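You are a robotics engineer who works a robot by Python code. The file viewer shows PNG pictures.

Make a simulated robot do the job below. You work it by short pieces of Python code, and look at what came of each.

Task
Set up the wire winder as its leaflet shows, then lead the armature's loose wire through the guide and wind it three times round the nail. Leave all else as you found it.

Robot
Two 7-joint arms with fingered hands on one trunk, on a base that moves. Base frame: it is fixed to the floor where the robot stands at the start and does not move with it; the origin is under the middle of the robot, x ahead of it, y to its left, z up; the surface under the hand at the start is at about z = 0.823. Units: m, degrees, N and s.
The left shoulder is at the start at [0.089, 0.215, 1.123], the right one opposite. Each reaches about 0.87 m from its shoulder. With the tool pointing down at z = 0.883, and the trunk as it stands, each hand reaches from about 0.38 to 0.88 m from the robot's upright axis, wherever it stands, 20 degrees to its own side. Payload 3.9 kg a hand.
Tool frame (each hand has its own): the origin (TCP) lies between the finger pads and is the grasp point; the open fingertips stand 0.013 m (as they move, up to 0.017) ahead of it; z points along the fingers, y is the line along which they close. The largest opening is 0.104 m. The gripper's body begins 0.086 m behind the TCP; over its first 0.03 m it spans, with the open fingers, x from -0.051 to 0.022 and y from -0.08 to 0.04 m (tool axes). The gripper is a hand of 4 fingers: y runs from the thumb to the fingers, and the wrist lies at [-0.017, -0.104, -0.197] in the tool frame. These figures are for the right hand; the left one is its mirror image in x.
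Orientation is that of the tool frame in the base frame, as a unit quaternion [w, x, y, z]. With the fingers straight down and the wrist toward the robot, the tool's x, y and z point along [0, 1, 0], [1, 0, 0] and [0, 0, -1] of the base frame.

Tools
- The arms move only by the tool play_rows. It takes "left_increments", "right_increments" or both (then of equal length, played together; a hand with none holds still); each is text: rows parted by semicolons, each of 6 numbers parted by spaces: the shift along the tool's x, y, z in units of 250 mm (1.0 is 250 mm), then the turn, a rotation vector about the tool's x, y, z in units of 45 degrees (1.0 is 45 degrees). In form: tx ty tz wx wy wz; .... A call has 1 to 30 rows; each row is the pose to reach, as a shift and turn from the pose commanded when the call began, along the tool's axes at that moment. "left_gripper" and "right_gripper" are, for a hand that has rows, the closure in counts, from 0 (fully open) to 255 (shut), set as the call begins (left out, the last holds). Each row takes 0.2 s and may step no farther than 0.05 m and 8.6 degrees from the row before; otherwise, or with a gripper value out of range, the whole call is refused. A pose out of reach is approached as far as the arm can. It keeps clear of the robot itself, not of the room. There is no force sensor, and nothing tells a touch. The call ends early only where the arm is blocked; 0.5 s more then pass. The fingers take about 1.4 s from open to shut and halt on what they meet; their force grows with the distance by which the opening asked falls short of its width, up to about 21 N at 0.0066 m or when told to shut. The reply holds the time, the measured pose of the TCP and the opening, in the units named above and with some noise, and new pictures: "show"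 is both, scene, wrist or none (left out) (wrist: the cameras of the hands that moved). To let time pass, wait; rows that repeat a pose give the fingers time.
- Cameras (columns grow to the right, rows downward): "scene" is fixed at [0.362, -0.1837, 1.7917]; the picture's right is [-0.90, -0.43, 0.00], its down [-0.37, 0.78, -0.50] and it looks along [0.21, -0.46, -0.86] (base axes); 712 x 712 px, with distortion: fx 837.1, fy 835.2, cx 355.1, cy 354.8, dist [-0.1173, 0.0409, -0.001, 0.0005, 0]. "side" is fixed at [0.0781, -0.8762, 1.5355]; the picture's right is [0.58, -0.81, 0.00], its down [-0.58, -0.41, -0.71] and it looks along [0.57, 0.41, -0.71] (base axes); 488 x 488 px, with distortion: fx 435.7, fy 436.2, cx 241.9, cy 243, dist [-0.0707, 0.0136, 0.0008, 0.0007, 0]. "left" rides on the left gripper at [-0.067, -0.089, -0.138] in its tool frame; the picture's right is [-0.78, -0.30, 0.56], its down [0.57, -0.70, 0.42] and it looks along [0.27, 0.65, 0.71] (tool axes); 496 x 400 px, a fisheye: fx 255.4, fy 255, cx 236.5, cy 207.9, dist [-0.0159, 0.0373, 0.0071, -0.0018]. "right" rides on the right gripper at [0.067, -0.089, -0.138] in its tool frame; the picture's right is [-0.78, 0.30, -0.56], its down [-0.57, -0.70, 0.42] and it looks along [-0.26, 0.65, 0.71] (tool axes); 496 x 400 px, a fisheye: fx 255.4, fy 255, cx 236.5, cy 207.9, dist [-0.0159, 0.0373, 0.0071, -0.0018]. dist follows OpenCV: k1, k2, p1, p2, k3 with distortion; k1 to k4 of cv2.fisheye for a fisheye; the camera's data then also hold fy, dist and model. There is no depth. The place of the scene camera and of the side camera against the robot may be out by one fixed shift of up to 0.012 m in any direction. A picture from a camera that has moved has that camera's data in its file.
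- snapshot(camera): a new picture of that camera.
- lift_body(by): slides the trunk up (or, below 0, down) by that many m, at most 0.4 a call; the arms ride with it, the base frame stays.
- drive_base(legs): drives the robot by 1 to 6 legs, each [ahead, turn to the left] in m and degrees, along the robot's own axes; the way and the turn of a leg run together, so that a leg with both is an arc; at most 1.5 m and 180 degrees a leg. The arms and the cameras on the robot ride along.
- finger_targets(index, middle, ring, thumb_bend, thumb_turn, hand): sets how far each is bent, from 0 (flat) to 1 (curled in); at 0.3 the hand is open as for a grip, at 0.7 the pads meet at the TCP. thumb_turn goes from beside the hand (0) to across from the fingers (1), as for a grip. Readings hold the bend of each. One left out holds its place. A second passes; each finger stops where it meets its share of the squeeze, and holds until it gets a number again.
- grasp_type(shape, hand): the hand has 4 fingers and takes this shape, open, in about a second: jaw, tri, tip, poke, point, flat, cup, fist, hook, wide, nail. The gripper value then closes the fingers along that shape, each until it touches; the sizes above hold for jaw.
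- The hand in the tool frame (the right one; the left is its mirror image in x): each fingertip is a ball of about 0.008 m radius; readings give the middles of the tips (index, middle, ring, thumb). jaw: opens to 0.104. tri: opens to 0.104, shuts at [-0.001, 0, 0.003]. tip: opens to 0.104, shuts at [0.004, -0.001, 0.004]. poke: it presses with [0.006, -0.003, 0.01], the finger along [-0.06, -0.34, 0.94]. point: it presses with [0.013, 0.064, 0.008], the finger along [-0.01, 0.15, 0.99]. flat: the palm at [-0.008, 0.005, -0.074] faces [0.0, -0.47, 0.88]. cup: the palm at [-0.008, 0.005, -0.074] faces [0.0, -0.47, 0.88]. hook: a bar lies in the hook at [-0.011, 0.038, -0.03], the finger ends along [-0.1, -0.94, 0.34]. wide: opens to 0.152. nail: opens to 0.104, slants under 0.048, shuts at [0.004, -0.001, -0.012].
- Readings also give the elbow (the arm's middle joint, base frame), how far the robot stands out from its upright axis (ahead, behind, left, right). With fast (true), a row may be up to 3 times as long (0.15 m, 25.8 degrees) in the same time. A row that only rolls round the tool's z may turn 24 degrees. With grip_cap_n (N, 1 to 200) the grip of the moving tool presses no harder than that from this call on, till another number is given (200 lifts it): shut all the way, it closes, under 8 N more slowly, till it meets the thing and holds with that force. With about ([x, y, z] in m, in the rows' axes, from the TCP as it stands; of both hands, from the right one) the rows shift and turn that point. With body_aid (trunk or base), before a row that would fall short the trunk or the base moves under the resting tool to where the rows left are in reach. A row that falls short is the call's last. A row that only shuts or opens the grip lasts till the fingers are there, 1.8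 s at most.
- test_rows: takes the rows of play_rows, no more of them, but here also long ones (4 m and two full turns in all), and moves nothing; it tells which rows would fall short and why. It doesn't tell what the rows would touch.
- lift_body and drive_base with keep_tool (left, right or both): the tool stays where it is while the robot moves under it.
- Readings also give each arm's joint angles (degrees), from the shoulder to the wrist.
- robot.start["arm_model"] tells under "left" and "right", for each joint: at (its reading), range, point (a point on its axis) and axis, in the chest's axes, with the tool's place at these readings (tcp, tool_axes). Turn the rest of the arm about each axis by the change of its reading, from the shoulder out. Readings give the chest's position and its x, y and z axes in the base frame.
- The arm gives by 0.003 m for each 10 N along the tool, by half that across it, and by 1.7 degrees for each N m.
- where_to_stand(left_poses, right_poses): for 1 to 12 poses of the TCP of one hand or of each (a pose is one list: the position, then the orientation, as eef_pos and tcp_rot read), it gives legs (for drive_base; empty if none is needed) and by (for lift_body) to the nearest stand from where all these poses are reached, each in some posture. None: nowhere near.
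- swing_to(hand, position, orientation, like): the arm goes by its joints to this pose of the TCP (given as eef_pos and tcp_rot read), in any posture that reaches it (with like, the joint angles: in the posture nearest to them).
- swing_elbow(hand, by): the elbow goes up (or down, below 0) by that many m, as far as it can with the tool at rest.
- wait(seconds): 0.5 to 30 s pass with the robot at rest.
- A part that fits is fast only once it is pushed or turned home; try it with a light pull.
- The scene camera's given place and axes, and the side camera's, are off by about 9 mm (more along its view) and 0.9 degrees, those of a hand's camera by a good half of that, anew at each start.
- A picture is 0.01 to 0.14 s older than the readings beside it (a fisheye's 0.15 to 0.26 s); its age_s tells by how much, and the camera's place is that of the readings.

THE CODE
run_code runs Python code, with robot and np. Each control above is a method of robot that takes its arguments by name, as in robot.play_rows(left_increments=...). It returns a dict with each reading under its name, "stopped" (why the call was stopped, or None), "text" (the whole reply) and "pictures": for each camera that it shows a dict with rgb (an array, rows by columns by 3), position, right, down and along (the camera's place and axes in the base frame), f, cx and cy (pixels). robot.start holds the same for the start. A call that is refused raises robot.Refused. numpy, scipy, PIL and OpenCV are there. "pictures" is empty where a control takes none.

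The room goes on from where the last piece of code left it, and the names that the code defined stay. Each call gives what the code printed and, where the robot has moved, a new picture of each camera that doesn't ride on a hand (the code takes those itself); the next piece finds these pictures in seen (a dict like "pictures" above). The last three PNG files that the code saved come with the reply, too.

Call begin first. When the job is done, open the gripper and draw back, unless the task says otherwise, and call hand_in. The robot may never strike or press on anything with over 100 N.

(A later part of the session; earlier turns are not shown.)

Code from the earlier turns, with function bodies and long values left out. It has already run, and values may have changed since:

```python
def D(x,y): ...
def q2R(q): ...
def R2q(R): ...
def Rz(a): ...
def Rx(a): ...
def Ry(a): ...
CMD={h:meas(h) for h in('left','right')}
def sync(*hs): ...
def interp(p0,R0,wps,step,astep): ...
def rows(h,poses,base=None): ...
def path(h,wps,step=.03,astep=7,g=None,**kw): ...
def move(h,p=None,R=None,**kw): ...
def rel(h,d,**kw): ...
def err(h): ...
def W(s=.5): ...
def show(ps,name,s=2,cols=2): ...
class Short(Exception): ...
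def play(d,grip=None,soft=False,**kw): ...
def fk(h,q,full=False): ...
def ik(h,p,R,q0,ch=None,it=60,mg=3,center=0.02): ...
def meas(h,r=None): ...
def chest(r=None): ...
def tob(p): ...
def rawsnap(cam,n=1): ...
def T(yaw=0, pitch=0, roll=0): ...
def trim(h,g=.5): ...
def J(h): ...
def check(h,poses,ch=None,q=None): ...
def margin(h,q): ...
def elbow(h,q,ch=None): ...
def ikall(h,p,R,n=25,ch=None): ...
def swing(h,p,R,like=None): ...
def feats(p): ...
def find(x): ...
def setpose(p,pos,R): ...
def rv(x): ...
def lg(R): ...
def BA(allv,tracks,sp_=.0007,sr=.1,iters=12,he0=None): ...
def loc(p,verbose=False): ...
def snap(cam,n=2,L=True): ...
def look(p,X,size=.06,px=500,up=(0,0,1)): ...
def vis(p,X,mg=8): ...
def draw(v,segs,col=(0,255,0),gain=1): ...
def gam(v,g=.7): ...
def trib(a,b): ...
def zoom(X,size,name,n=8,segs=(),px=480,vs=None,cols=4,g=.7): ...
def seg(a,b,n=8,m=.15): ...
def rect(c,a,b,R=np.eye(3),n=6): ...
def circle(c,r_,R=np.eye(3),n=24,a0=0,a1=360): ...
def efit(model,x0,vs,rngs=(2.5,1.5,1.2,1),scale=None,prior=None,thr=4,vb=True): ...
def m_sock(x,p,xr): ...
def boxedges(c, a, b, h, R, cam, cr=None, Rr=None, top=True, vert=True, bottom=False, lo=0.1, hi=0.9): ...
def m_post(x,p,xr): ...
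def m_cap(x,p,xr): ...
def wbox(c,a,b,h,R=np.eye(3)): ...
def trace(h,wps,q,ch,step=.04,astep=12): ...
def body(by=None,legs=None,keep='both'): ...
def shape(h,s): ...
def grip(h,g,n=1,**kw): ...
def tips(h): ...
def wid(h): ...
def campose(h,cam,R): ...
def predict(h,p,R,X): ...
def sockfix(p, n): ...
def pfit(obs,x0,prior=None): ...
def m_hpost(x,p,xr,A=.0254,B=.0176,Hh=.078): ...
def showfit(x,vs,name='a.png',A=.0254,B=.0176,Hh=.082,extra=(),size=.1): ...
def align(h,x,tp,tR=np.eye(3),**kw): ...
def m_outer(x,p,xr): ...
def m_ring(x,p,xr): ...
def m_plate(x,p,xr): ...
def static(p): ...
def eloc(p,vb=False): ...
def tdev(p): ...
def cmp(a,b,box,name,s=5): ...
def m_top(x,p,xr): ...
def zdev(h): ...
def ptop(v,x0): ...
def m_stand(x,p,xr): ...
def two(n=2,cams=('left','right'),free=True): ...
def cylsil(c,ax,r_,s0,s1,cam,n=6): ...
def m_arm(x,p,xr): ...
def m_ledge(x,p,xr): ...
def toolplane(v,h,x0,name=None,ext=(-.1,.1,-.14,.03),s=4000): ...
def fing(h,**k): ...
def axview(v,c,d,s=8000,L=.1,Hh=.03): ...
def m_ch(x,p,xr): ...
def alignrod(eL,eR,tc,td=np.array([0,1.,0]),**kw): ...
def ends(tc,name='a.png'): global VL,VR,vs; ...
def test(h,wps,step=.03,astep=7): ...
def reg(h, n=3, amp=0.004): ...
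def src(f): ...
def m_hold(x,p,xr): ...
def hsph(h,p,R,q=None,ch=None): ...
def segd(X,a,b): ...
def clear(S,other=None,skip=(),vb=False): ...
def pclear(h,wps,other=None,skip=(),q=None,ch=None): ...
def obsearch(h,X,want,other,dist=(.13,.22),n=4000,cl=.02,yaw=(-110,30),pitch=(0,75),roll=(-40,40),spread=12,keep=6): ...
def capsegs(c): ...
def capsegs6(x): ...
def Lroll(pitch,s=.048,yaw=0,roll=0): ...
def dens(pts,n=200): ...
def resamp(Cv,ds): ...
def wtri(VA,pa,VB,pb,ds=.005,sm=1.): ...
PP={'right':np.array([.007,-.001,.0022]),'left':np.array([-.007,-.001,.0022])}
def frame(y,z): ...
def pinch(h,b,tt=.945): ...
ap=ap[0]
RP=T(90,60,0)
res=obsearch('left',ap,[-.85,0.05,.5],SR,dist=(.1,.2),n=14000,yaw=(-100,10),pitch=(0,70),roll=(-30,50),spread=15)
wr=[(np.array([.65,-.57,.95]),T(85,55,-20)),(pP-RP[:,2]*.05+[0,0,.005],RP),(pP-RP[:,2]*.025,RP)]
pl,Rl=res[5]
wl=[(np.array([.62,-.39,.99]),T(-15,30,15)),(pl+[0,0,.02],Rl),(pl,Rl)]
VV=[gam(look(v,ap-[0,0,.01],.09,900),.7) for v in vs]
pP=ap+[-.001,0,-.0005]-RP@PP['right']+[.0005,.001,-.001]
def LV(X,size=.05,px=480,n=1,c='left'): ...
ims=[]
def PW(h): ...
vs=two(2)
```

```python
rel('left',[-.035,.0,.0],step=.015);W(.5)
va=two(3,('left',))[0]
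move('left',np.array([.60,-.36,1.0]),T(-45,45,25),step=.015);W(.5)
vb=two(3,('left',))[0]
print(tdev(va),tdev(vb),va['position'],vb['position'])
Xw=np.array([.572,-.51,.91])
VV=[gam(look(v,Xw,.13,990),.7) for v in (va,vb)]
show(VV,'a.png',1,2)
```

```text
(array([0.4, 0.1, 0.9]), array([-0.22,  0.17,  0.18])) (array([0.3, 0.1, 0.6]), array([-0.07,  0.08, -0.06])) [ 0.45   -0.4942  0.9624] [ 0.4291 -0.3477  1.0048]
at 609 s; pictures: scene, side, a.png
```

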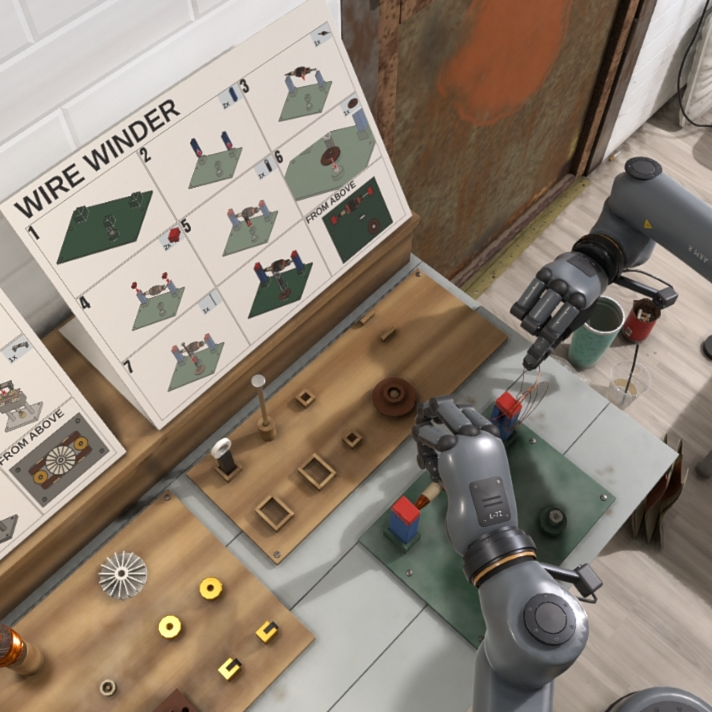

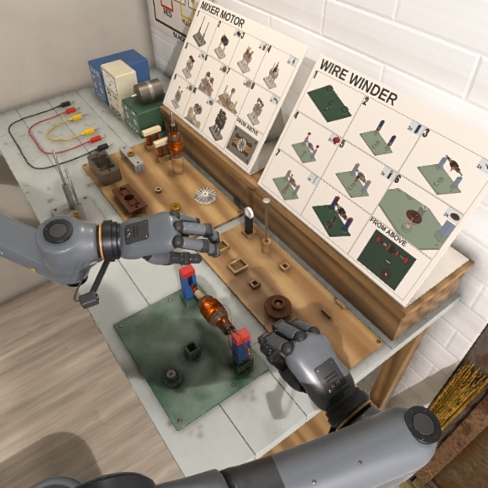

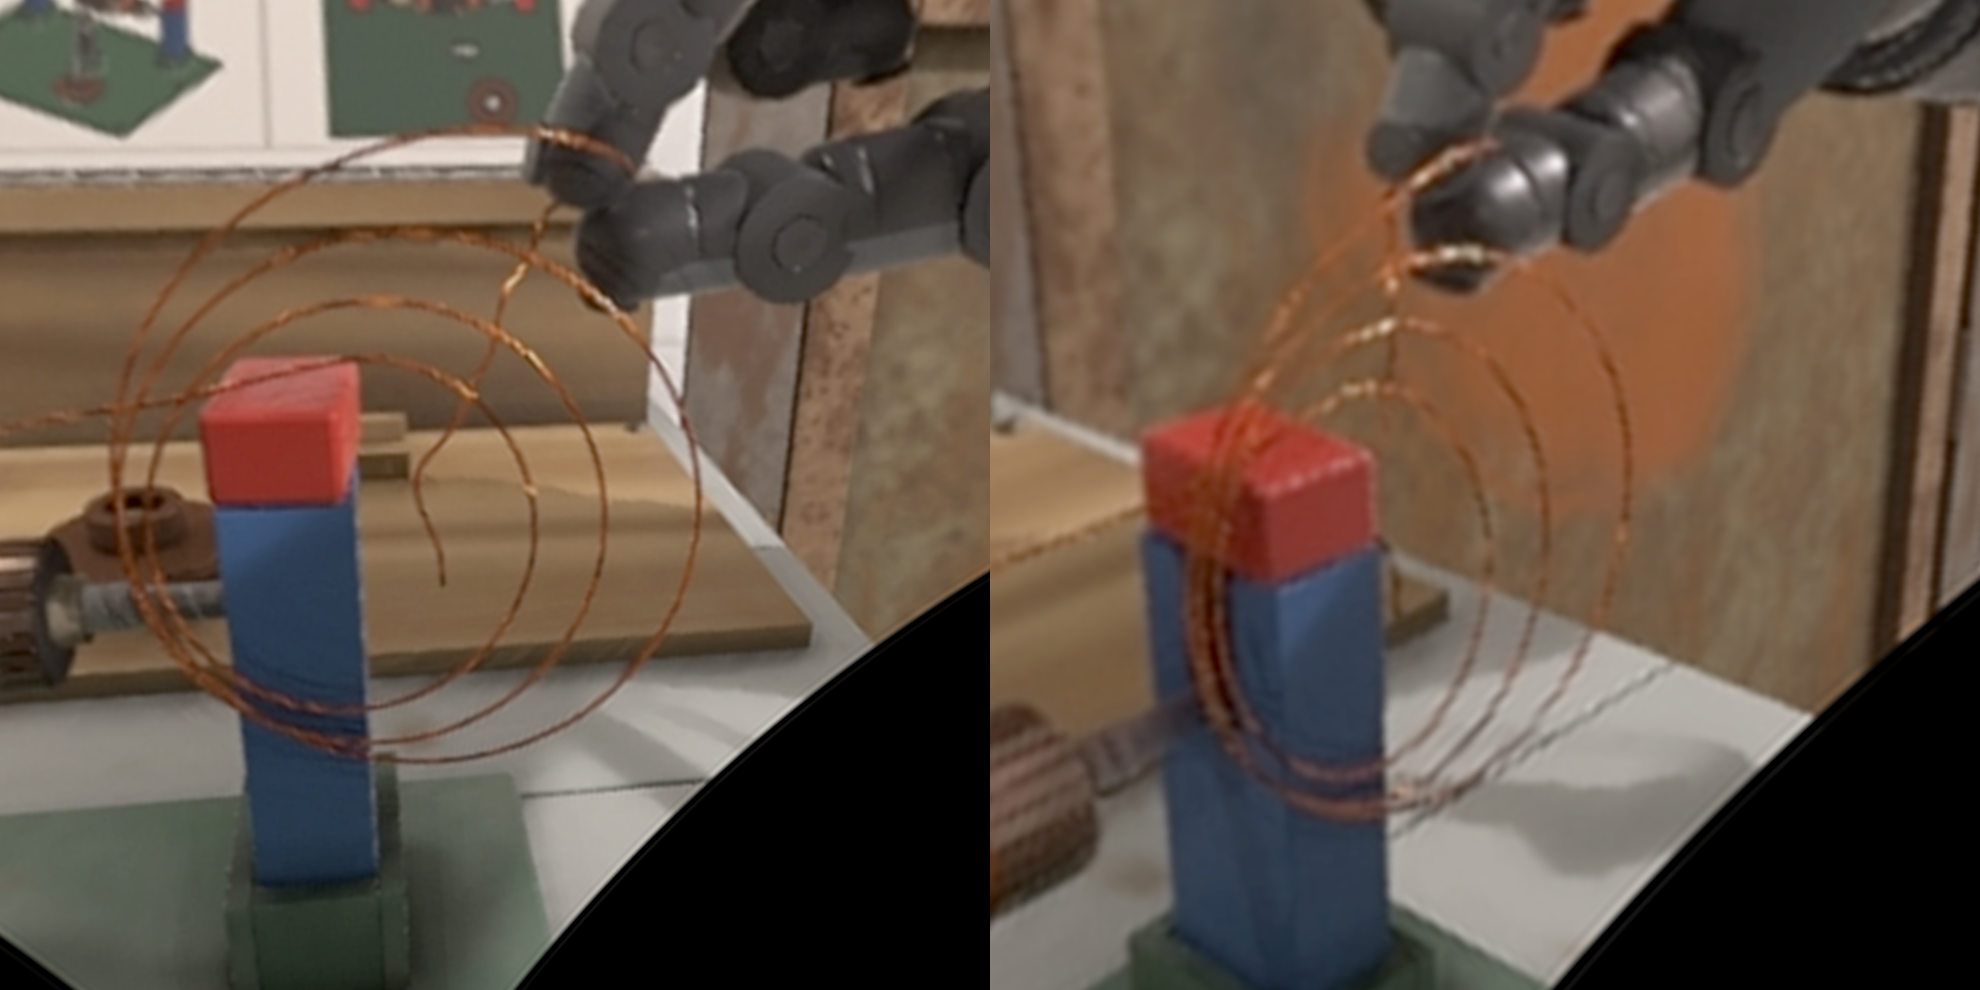

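```python
path('right',[(CMD['right'][0]+[-.02,-.005,.02],RP),(CMD['right'][0]+[-.05,0,.05],T(90,50,-10))],step=.008);W(1)
print(PW('right'),J('right'))
vb=two(3,('left',))[0]
move('left',np.array([.575,-.40,1.02]),T(-15,50,25),step=.015);W(.5)
va=two(3,('left',))[0]
vr=two(3,('right',))[0]
print(tdev(va),tdev(vb),va['position'],vb['position'])
Xw=PW('right')+[-.02,.02,-.03]
VV=[gam(look(v,Xw,.14,990),.7) for v in (va,vb)]
show(VV,'a.png',1,2)
```

```text
[ 0.5484 -0.5279  0.9916] [22.8, 13.6, 14.7, 88.0, 97.0, -92.2, -73.5]
(array([0.5, 0.9, 1.8]), array([0.08, 0.4 , 0.02])) (array([-0.5, -0.6,  2.2]), array([0.36, 0.31, 0.36])) [ 0.4214 -0.4743  1.0155] [ 0.4284 -0.3497  1.0073]
at 614 s; pictures: scene, side, a.png
```

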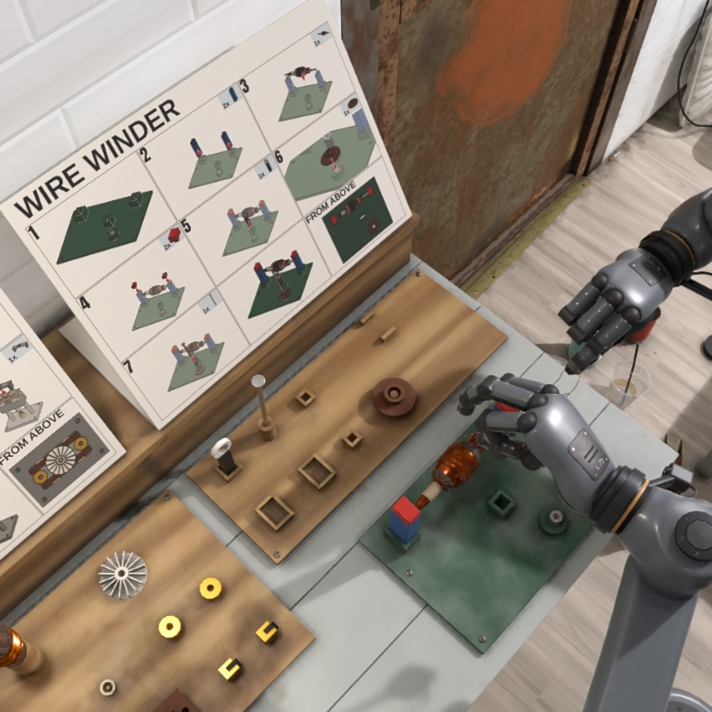

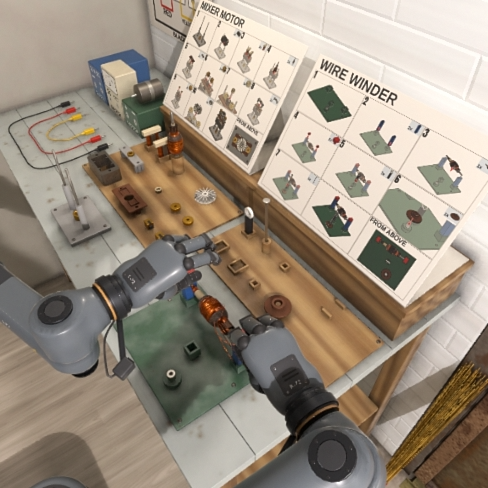

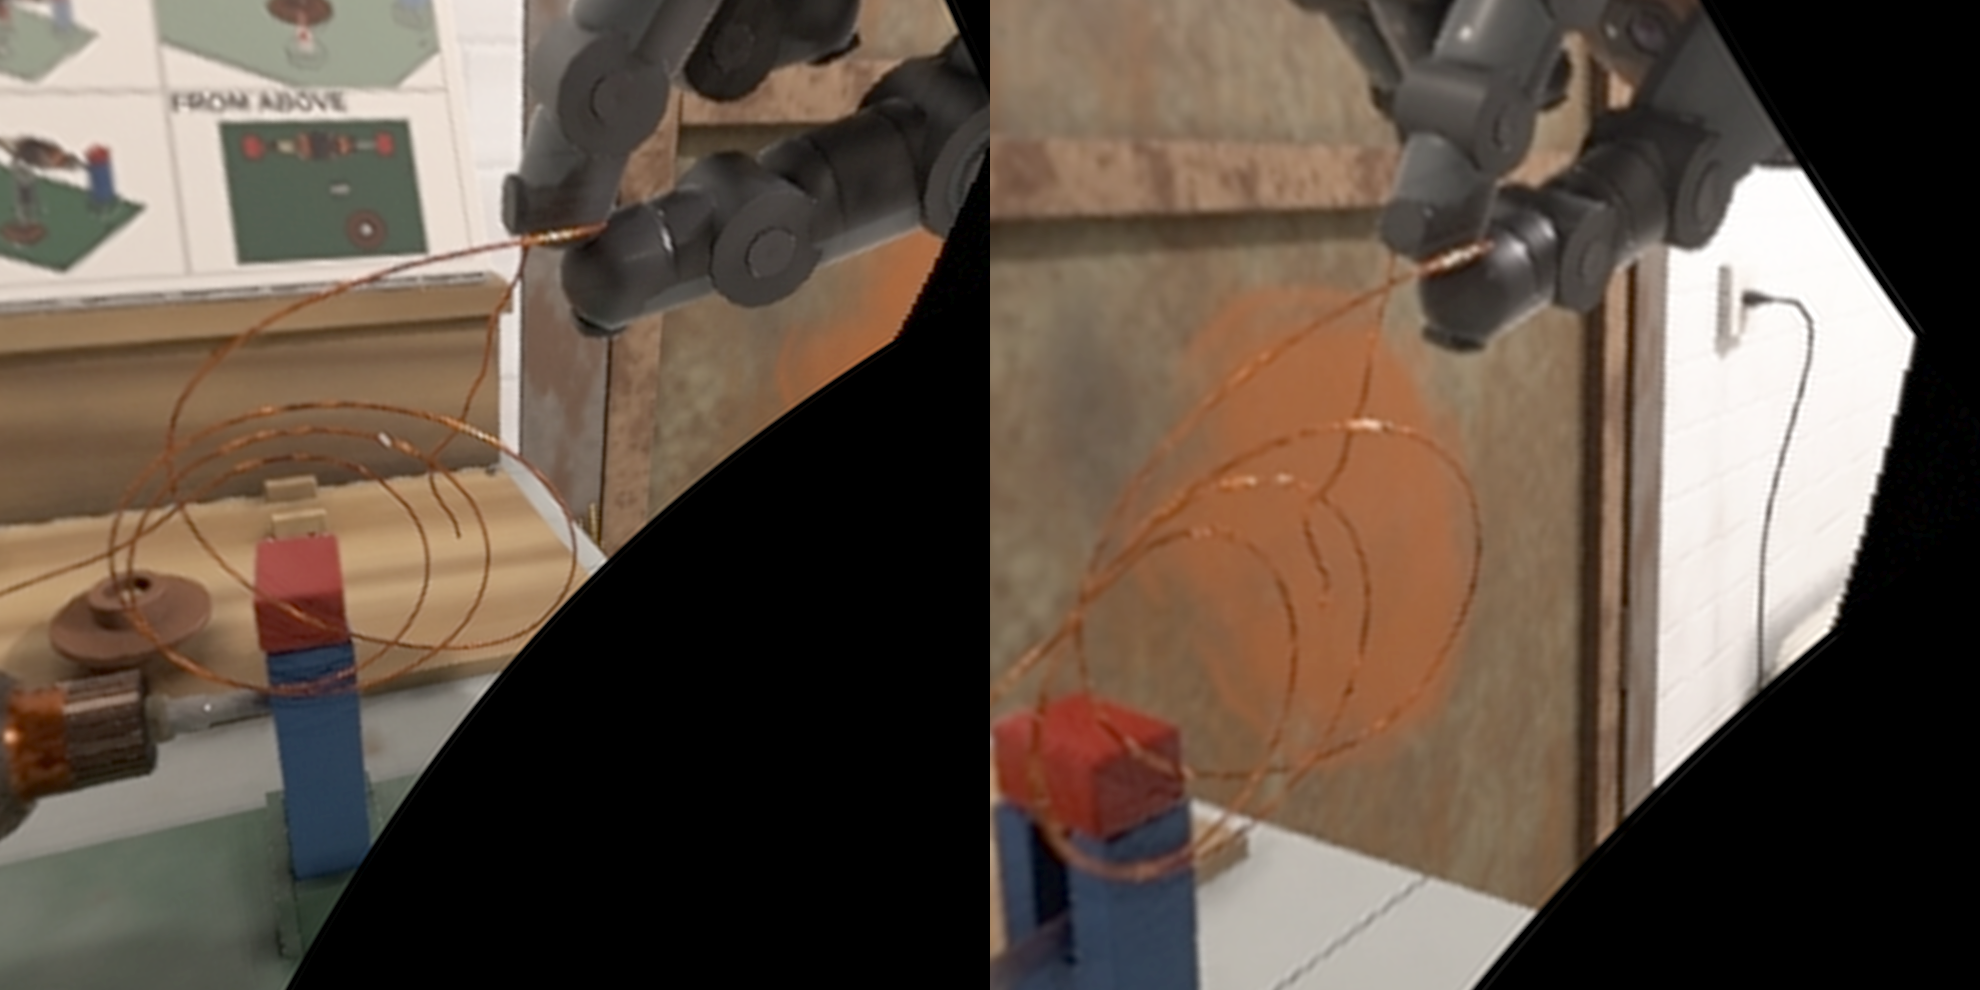

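```python
pa=[(600,228),(560,235),(500,244),(430,262),(350,285),(280,318),(220,355),(185,395),(170,440),(172,485),(195,535),(250,590),(320,630),(400,648)]
pb=[(497,243),(450,262),(400,285),(330,325),(270,360),(210,410),(160,470),(120,540),(95,610),(92,670),(120,725),(170,762),(220,775)]
WC=wtri(VV[0],pa,VV[1],pb,ds=.01);print(np.round(WC,4))
pa=[(458,538),(445,505),(432,470),(445,445),(465,415),(480,380),(492,325),(515,280),(526,248)]
pb=[(333,605),(333,570),(317,515),(333,495),(355,455),(372,410),(380,350),(392,305),(403,262)]
WT=wtri(VV[0],pa,VV[1],pb,ds=.01);print(np.round(WT,4))
show([draw(V,[WC,WT]) for V in VV],'a.png',.7,2)
```

```text
rms mm 0.16 end gap 0.1
[[ 0.5402 -0.5274  0.9954]
 [ 0.5356 -0.5185  0.9956]
 [ 0.533  -0.5089  0.9951]
 [ 0.5327 -0.4991  0.9934]
 [ 0.5347 -0.4897  0.9905]
 [ 0.5383 -0.4813  0.9866]
 [ 0.5429 -0.4741  0.9814]
 [ 0.548  -0.4686  0.9748]
 [ 0.5531 -0.465   0.967 ]
 [ 0.5578 -0.4634  0.9584]
 [ 0.5621 -0.4637  0.9494]
 [ 0.5653 -0.4662  0.9403]
 [ 0.5671 -0.471   0.9317]
 [ 0.5673 -0.4776  0.9243]]
rms mm 0.47 end gap 1.1
[[ 0.5601 -0.5101  0.9385]
 [ 0.5589 -0.5079  0.9481]
 [ 0.5571 -0.5086  0.9579]
 [ 0.5551 -0.5115  0.9672]
 [ 0.554  -0.5152  0.9765]
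 [ 0.5539 -0.5191  0.9857]]
at 614 s; pictures: a.png
```

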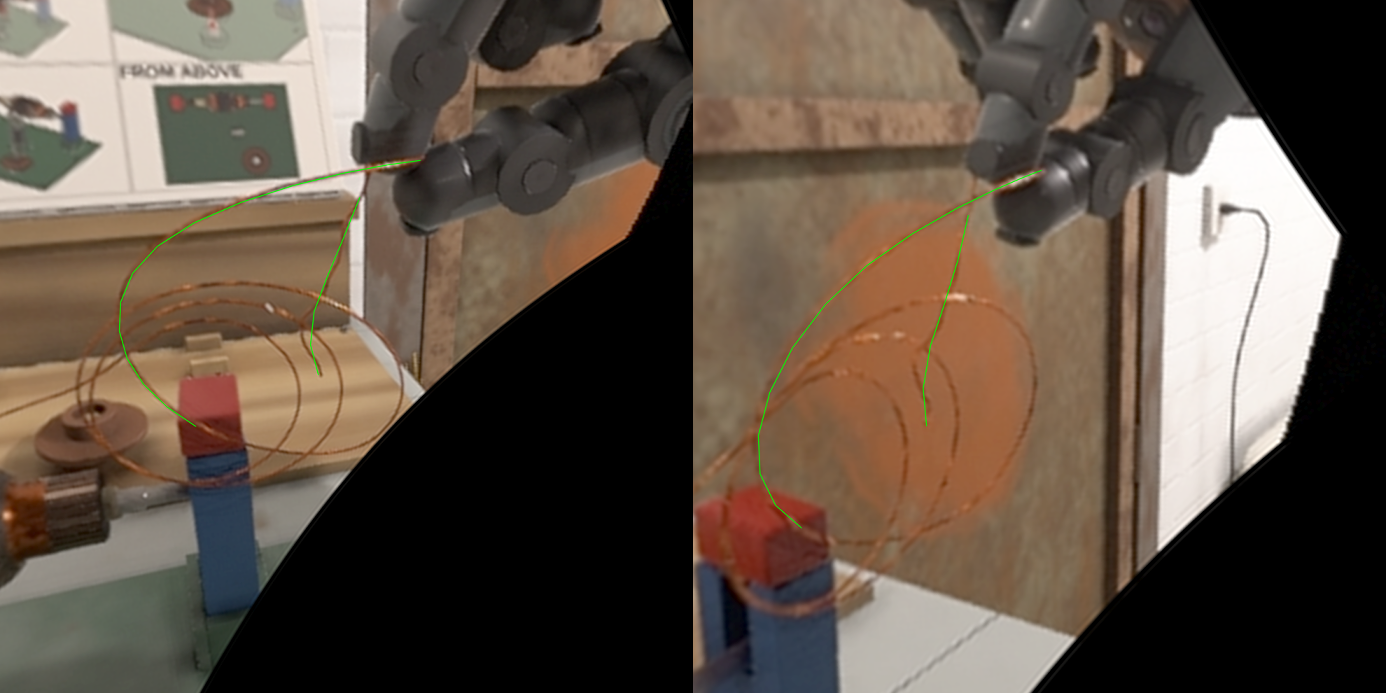

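```python
move('left',np.array([.56,-.37,1.03]),T(-35,45,25),step=.02)
shape('left','tip');grip('left',200,n=2,grip_cap_n=200)
for b in (.66,.70,.705,.712,.64): pinch('left',b)
k=7;tW=WC[k+1]-WC[k-1];tW/=np.linalg.norm(tW)
SR=hsph('right',*CMD['right'],J('right'))
for z0 in ([0,-.85,-.53],[.25,-.85,-.4],[.4,-.85,-.25]):
    z=np.array(z0)-tW*(tW@z0);z/=np.linalg.norm(z);y=np.cross(z,tW);y*=np.sign(y[0]);R=frame(y,z);p=WC[k]-R@PP['left']
    print(np.round(R.T,2).tolist(),pclear('left',[(p-z*.05,R),(p,R)],SR,skip=('coil',)))
```

```text
pinch 0.66 [-0.0078  0.0136  0.0039] [-0.0073 -0.0146  0.0032] [0.65, 0.93, 0.95, 0.65, 0.97]
pinch 0.7 [-0.0073  0.009   0.0042] [-0.0071 -0.0096  0.003 ] [0.7, 0.93, 0.95, 0.69, 0.97]
pinch 0.705 [-0.0073  0.009   0.0042] [-0.0071 -0.0096  0.003 ] [0.7, 0.93, 0.95, 0.69, 0.97]
pinch 0.712 [-0.0069  0.0076  0.0032] [-0.0075 -0.0082  0.0033] [0.71, 0.93, 0.95, 0.7, 0.97]
pinch 0.64 [-0.0078  0.0152  0.004 ] [-0.0074 -0.017   0.0027] [0.64, 0.93, 0.95, 0.65, 0.97]
[[0.51, 0.46, -0.73], [0.86, -0.27, 0.43], [0.0, -0.85, -0.53]] (np.float64(0.026), 'other', 'margin', 26, 'err', np.float64(0.0), array([ 34.,  43., -61., 100.,  24.,  -0.,  74.]))
[[0.51, 0.46, -0.73], [0.82, -0.02, 0.57], [0.24, -0.89, -0.39]] (np.float64(0.026), 'other', 'margin', 27, 'err', np.float64(0.0), array([ 13.,  23., -42.,  96.,  -7.,   3.,  79.]))
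[[0.51, 0.46, -0.73], [0.75, 0.17, 0.64], [0.41, -0.87, -0.26]] (np.float64(0.027), 'other', 'margin', 27, 'err', np.float64(0.0), array([  1.,   4., -31.,  91., -23.,  12.,  75.]))
at 623 s; pictures: scene, side
```

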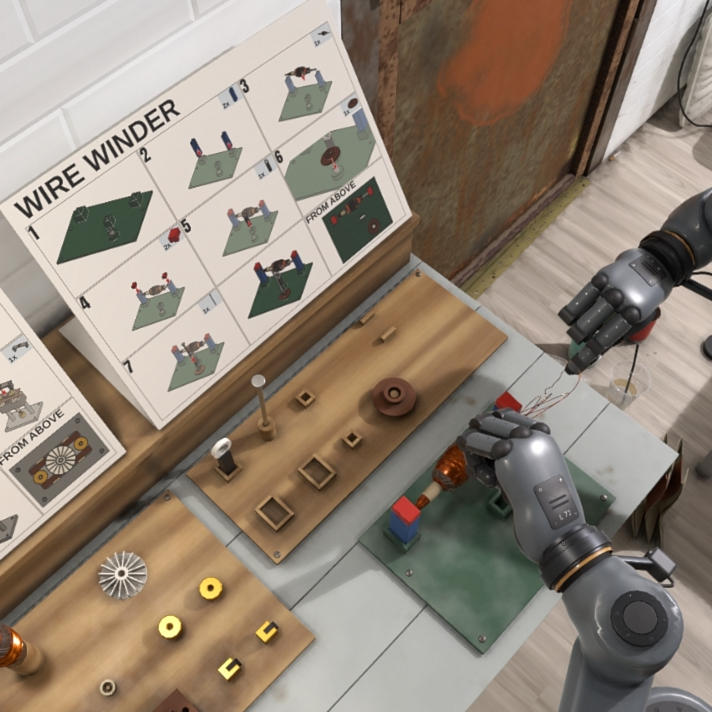

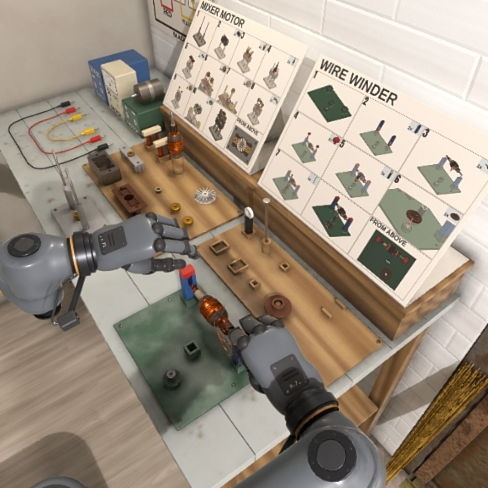

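```python
z0=np.array([-.1,-.82,-.57]);z=z0-tW*(tW@z0);z/=np.linalg.norm(z);y=np.cross(z,tW);y*=np.sign(y[0]);RLW=frame(y,z);pLW=WC[7]-RLW@PP['left']+z*.0005
pinch('left',.66)
path('left',[(pLW-z*.05,RLW),(pLW-z*.02,RLW)],step=.015)
move('left',pLW,RLW,step=.005);W(.5)
vs=two(3);print(tdev(vs[0]),tdev(vs[1]),J('left'))
VV=[gam(look(v,WC[7],.09,800),.7) for v in vs]
show([draw(V,[WC,[PW('left')]]) for V in VV],'a.png',1,2)
```

```text
pinch 0.66 [-0.0074  0.0127  0.0037] [-0.007  -0.0148  0.0023] [0.66, 0.93, 0.95, 0.66, 0.97]
(array([-1. ,  0.1,  1.5]), array([-0.1 ,  0.01, -0.23])) (array([-0.3, -0.1,  1. ]), array([-0.05,  0.44,  0.11])) [46.3, 48.4, -72.5, 98.2, 27.9, 4.4, 81.3]
at 628 s; pictures: scene, side, a.png
```

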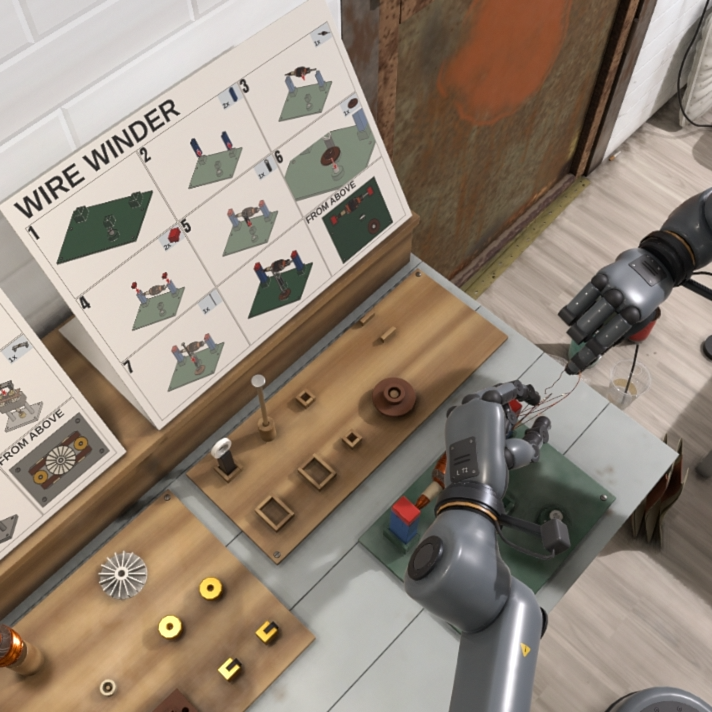

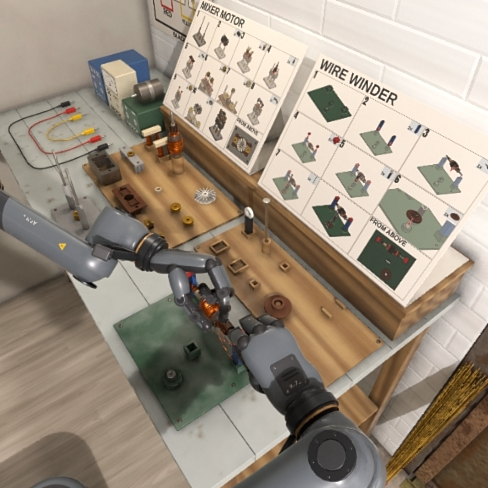

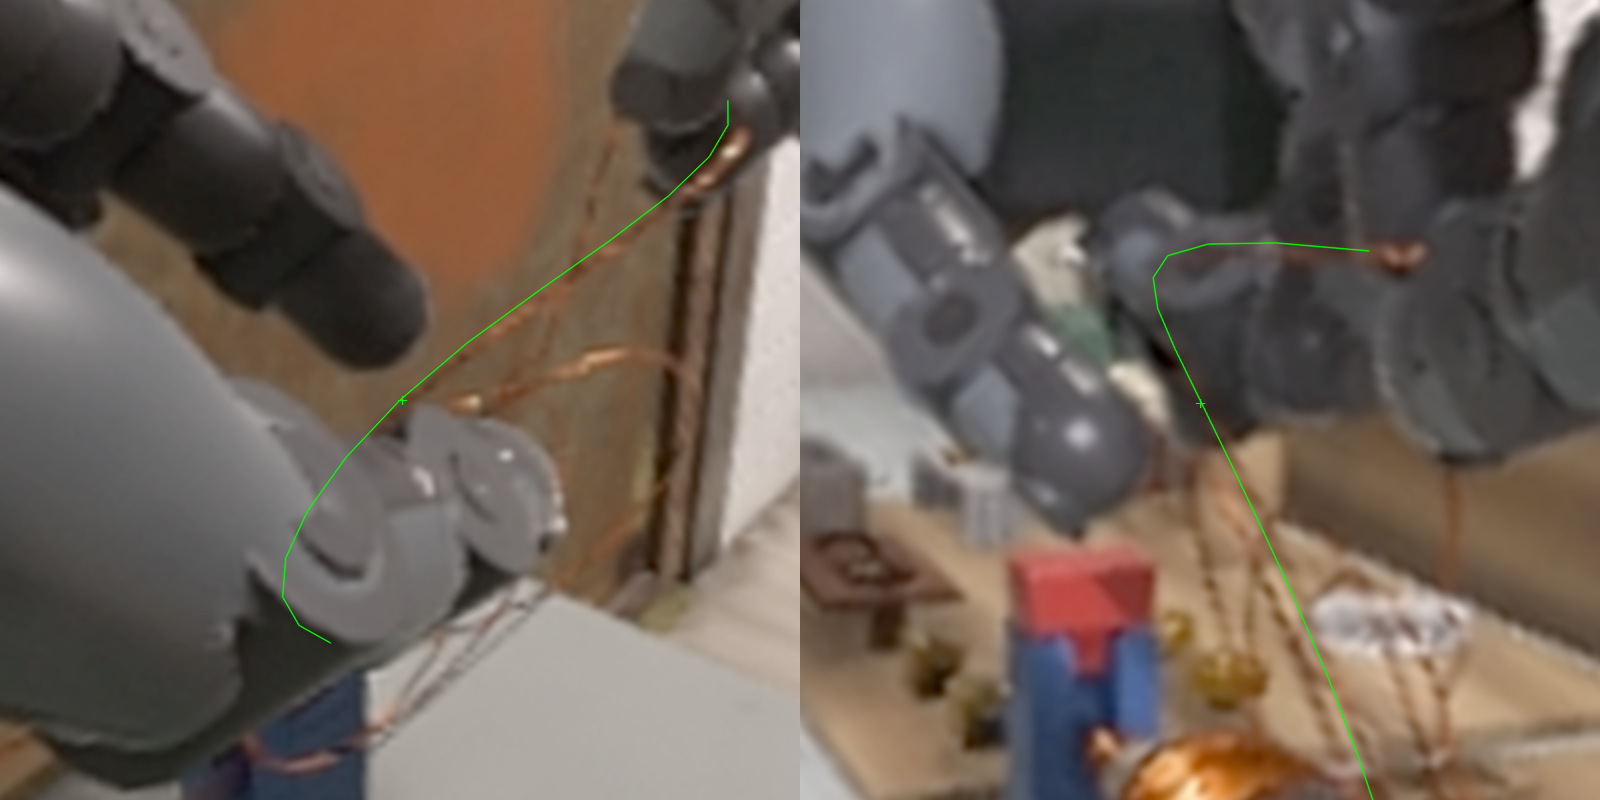

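```python
rel('left',[.0005,-.001,-.002])
for b in (.695,.708,.716): pinch('left',b)
def two_show(X,size=.12,px=480,n=1): return [gam(look(v,X,size,px),.65) for v in two(n)]
d=PW('right')-PW('left');d/=np.linalg.norm(d);print(d)
ims=[];ims2=[]
for i in range(4):
    if i: rel('right',d*.012,step=.004)
    W(.5);X=(PW('right')+PW('left'))/2-[0,0,.015]
    v=two(1,('left',))[0];ims.append(gam(look(v,X,.13,640),.65))
print(tips('left')[[0,3]],tips('right')[[0,3]])
show(ims,'a.png',1,2)
```

```text
pinch 0.695 [-0.0077  0.009   0.0037] [-0.0069 -0.0113  0.0044] [0.69, 0.93, 0.95, 0.69, 0.97]
pinch 0.708 [-0.0071  0.0084  0.0043] [-0.0081 -0.01    0.004 ] [0.7, 0.93, 0.95, 0.71, 0.97]
pinch 0.716 [-0.0061  0.0065  0.0032] [-0.0064 -0.0075  0.0034] [0.71, 0.93, 0.95, 0.72, 0.97]
[-0.0008 -0.9496  0.3133]
[[-0.0061  0.0065  0.0032]
 [-0.0064 -0.0075  0.0034]] [[ 0.007   0.0059  0.0033]
 [ 0.0074 -0.0077  0.0031]]
at 636 s; pictures: scene, side, a.png
```

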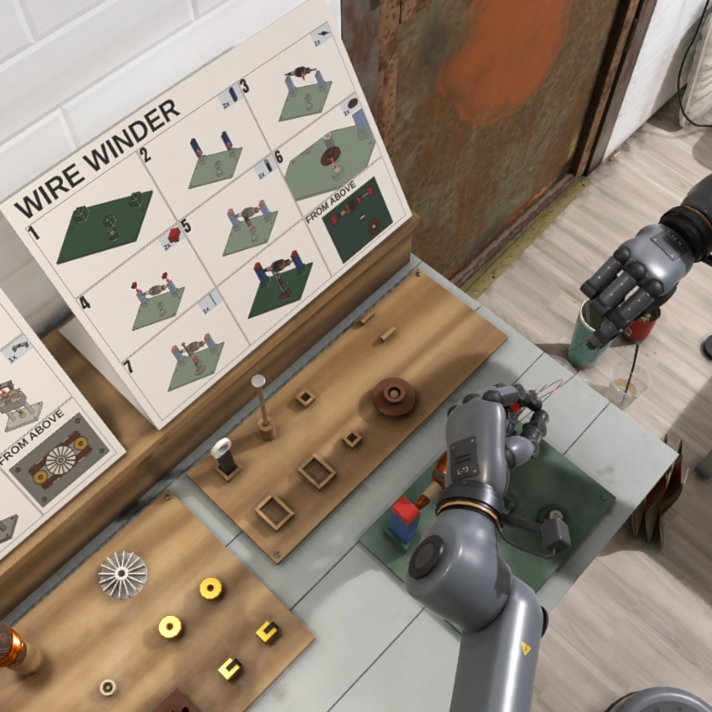

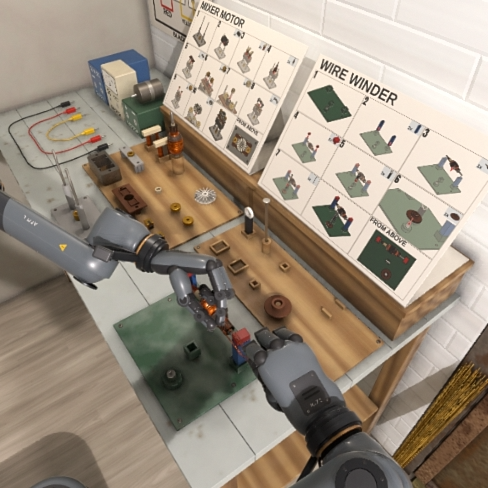

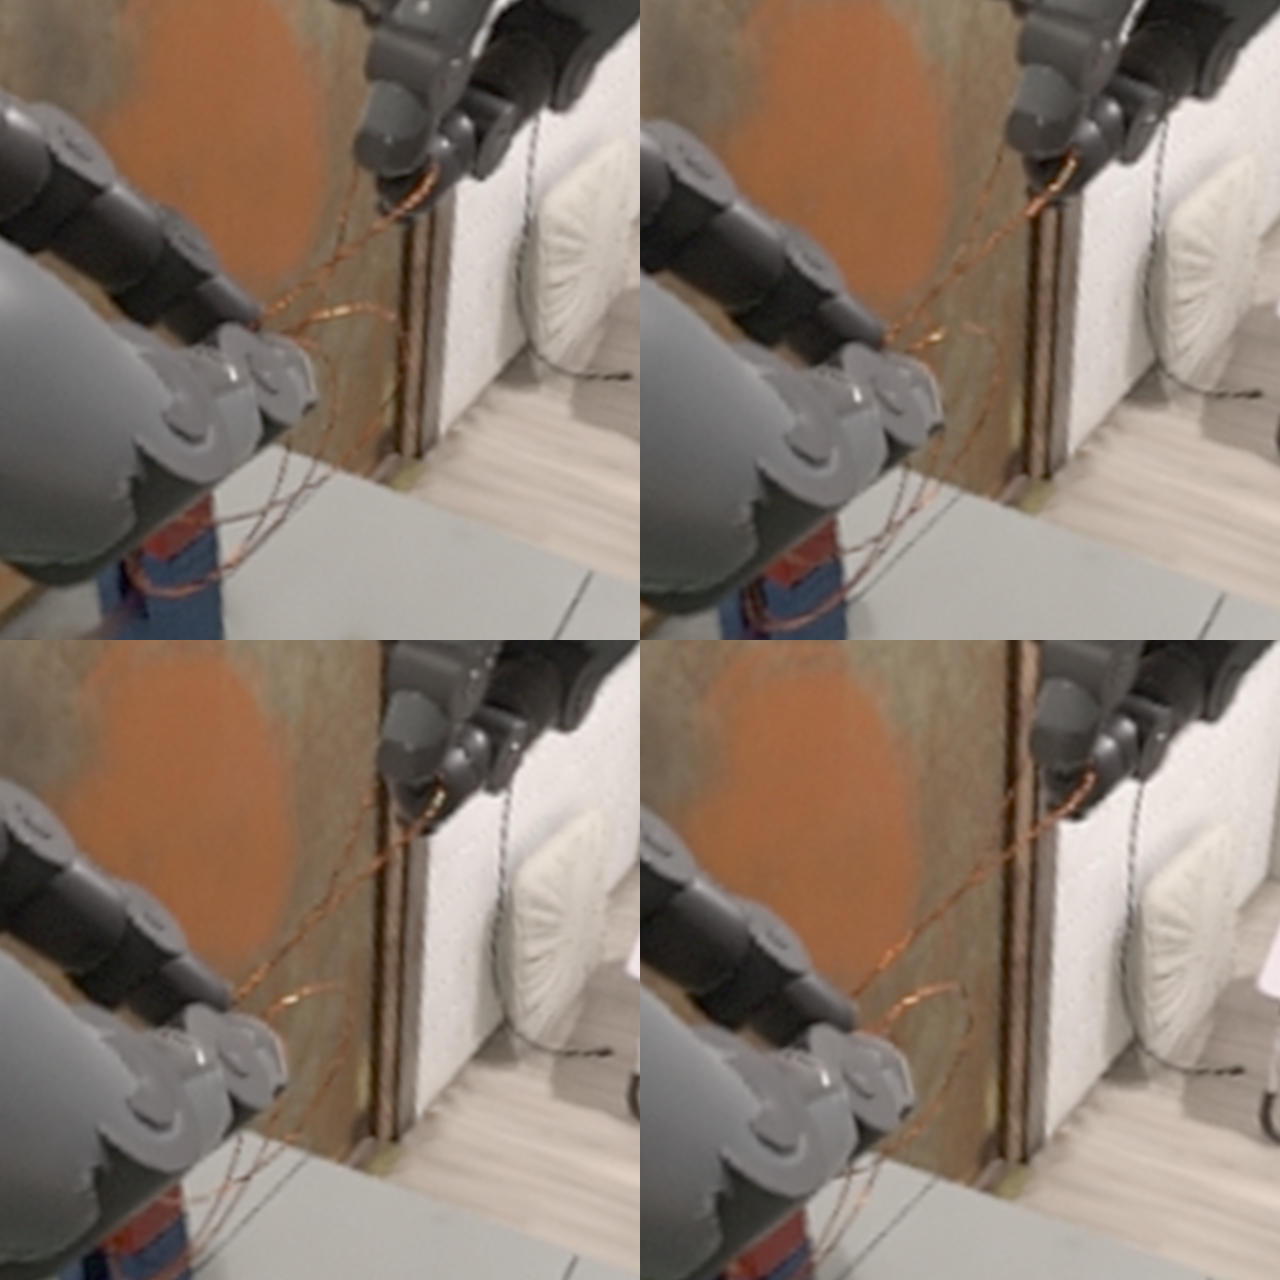

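```python
vs=two(3);sc=snap('scene',4);sd=snap('side',4)
X=PW('left')+[0,-.025,-.015]
show([gam(look(v,X,.16,900),.65) for v in (vs[1],sc)],'a.png',1,2)
```

```text
at 636 s; pictures: a.png
```

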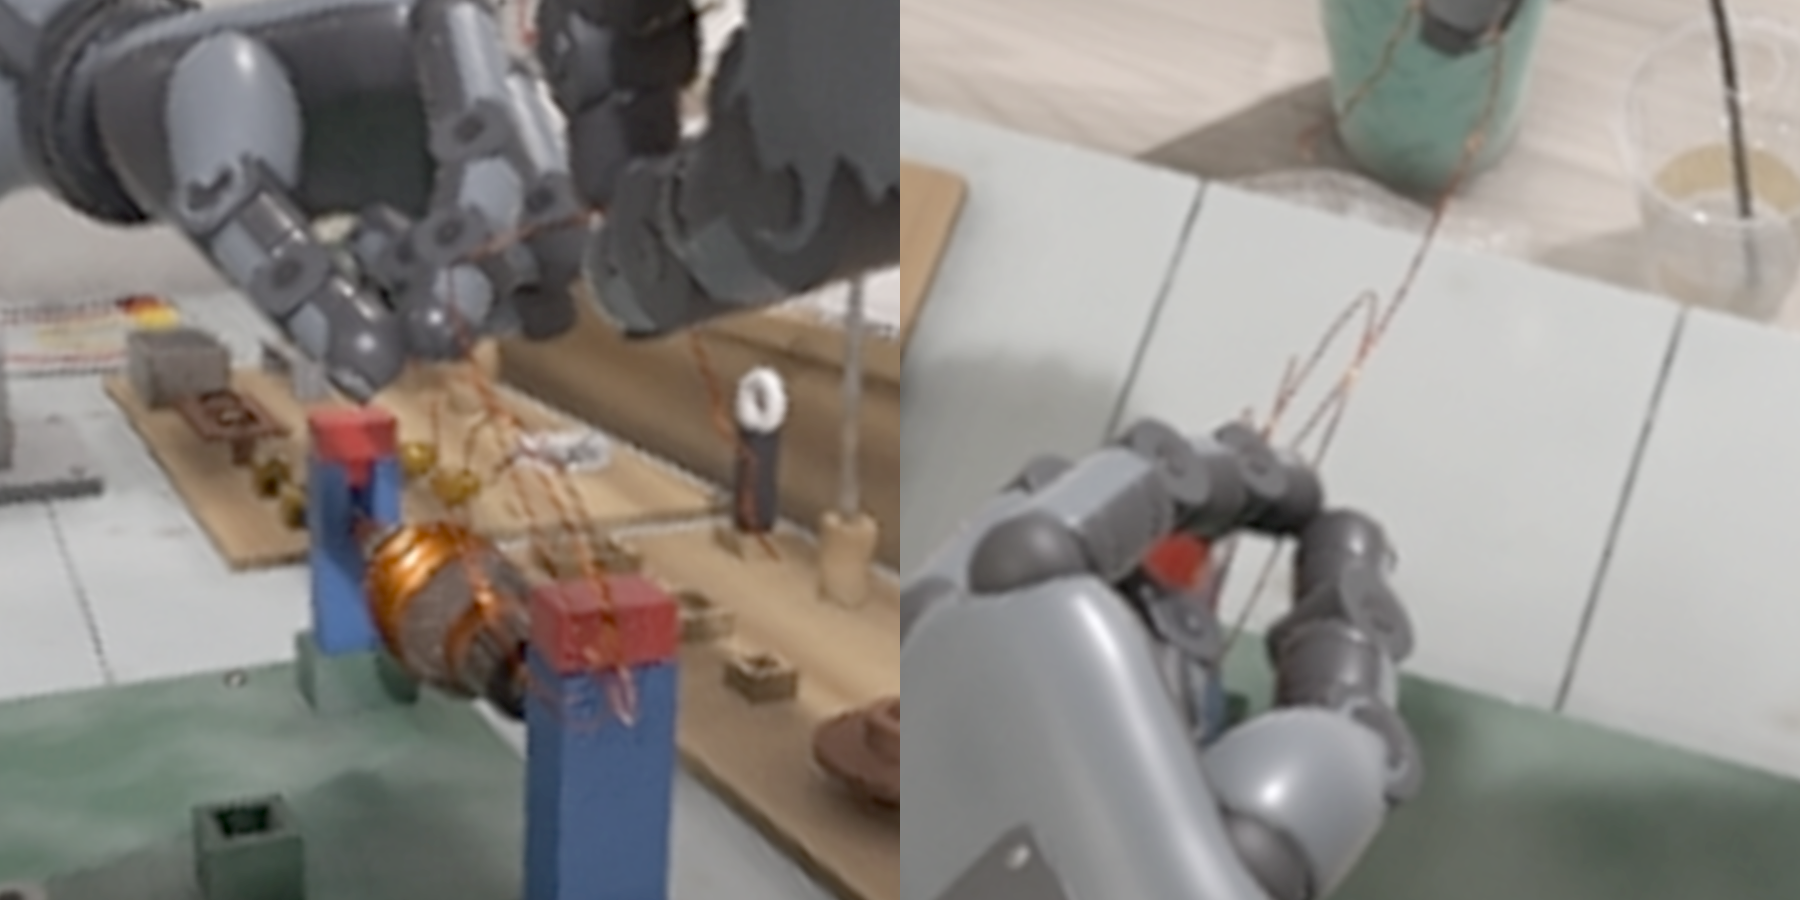

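```python
pinch('left',.64)
path('left',[(CMD['left'][0]-RLW[:,2]*.05,RLW),(np.array([.56,-.38,1.03]),T(-35,45,25))],step=.015);W(.5)
pinch('left',.69)
vb=two(3,('left',))[0]
move('left',np.array([.59,-.42,1.03]),T(-15,50,25),step=.015);W(.5)
va=two(3,('left',))[0]
Xw=PW('right')+[0,.04,-.035]
VV=[gam(look(v,Xw,.16,990),.7) for v in (va,vb)]
show(VV,'a.png',1,2)
```

```text
pinch 0.64 [-0.0082  0.0151  0.0033] [-0.0074 -0.0172  0.0036] [0.65, 0.93, 0.95, 0.65, 0.96]
pinch 0.69 [-0.0083  0.0108  0.0043] [-0.0072 -0.0108  0.0041] [0.69, 0.93, 0.95, 0.7, 0.97]
at 644 s; pictures: scene, side, a.png
```

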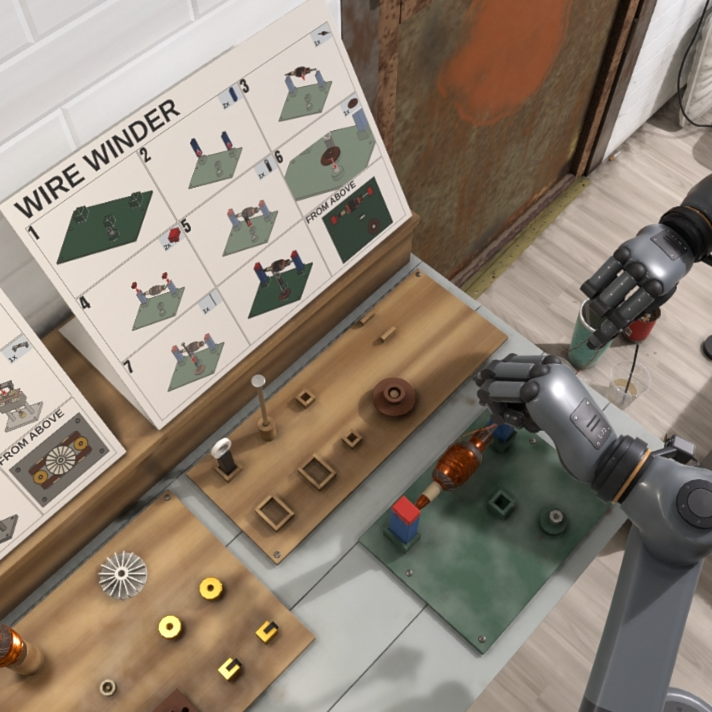

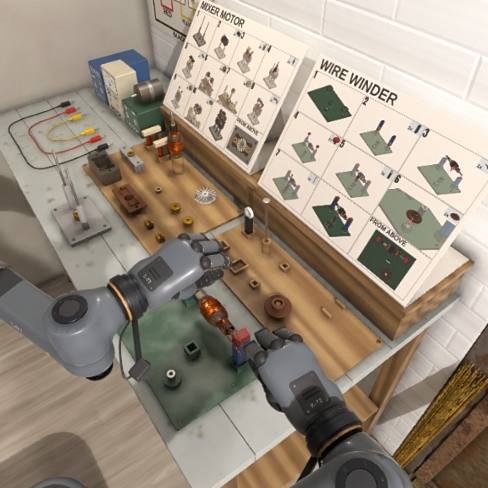

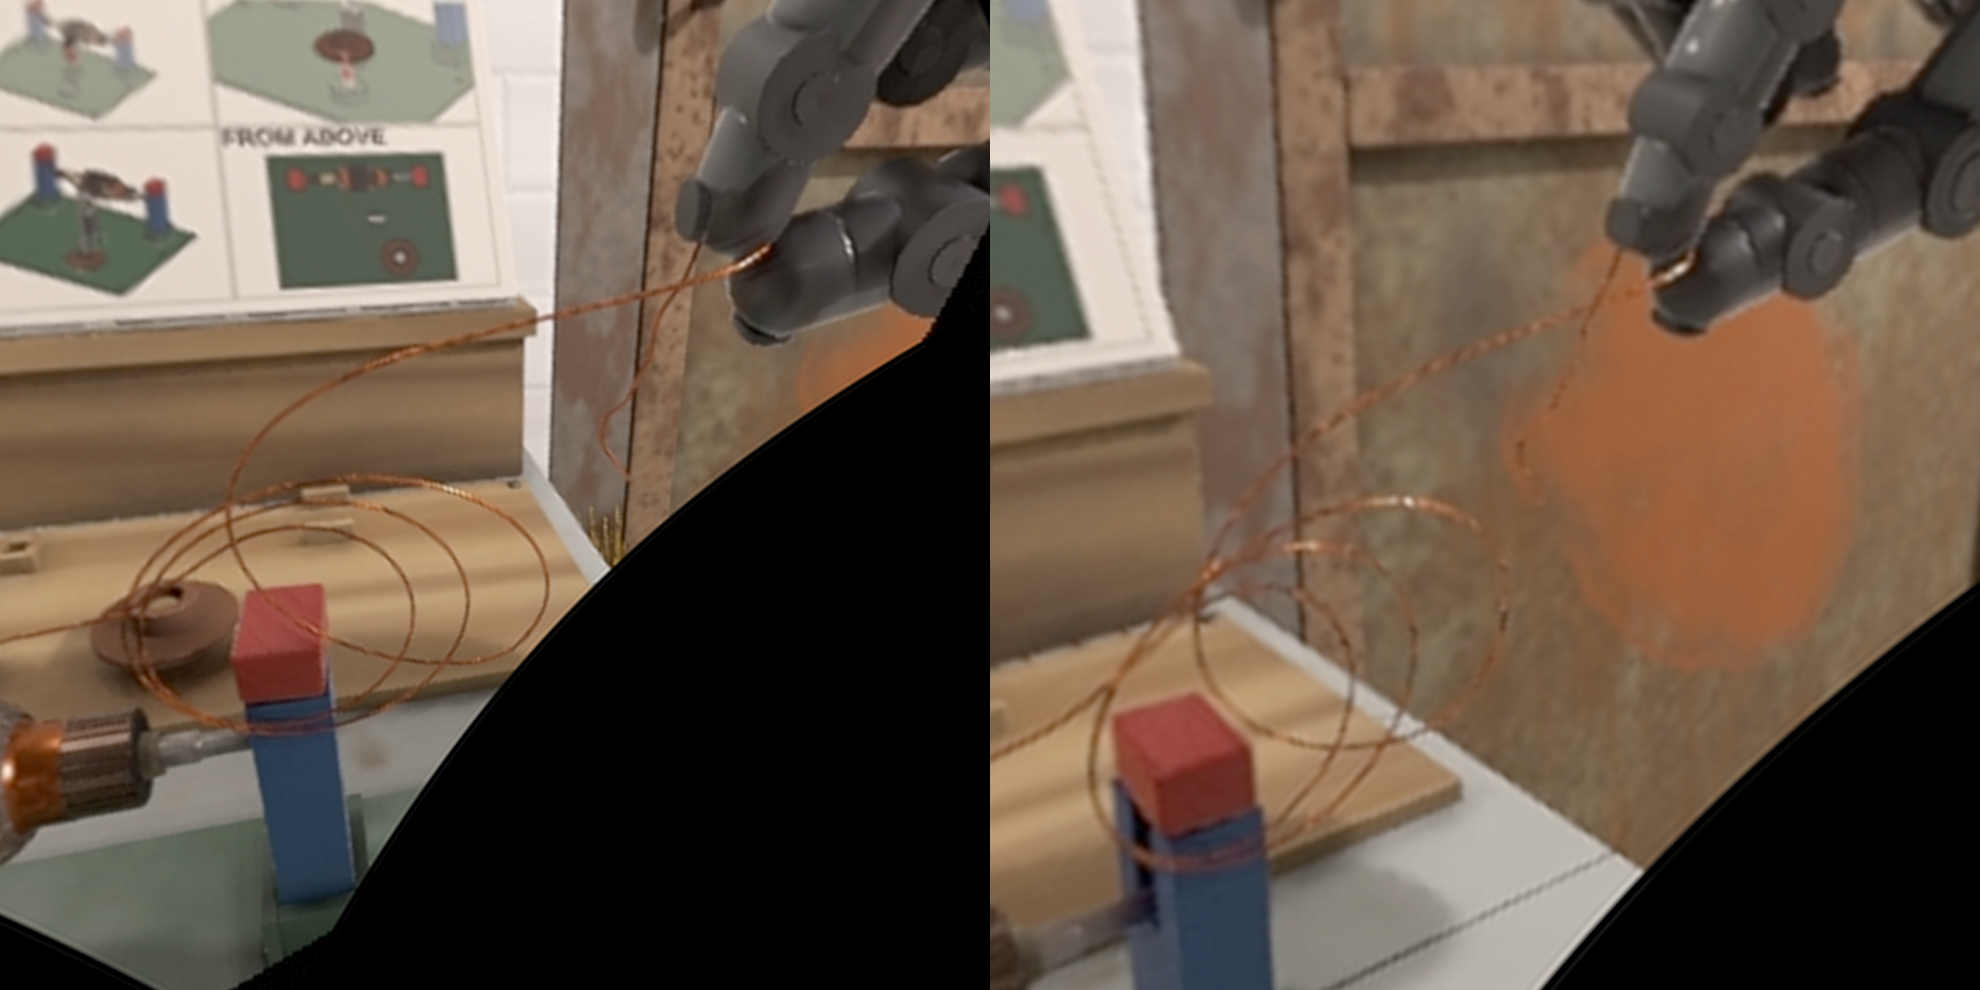

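```python
pinch('right',.69);pinch('right',.65)
W(.5)
v1=two(2,('left',))[0]
rel('right',-CMD['right'][1][:,2]*.035,step=.007);W(2)
va=two(3,('left',))[0]
Xw=np.array([.555,-.51,.955])
show([gam(look(v,Xw,.17,900),.7) for v in (v1,va)],'a.png',1,2)
```

```text
pinch 0.69 [0.0084 0.0096 0.0039] [ 0.0071 -0.0118  0.0027] [0.69, 0.93, 0.95, 0.68, 0.98]
pinch 0.65 [0.0088 0.0144 0.0046] [ 0.007  -0.0159  0.0023] [0.65, 0.93, 0.95, 0.64, 0.97]
at 651 s; pictures: scene, side, a.png
```

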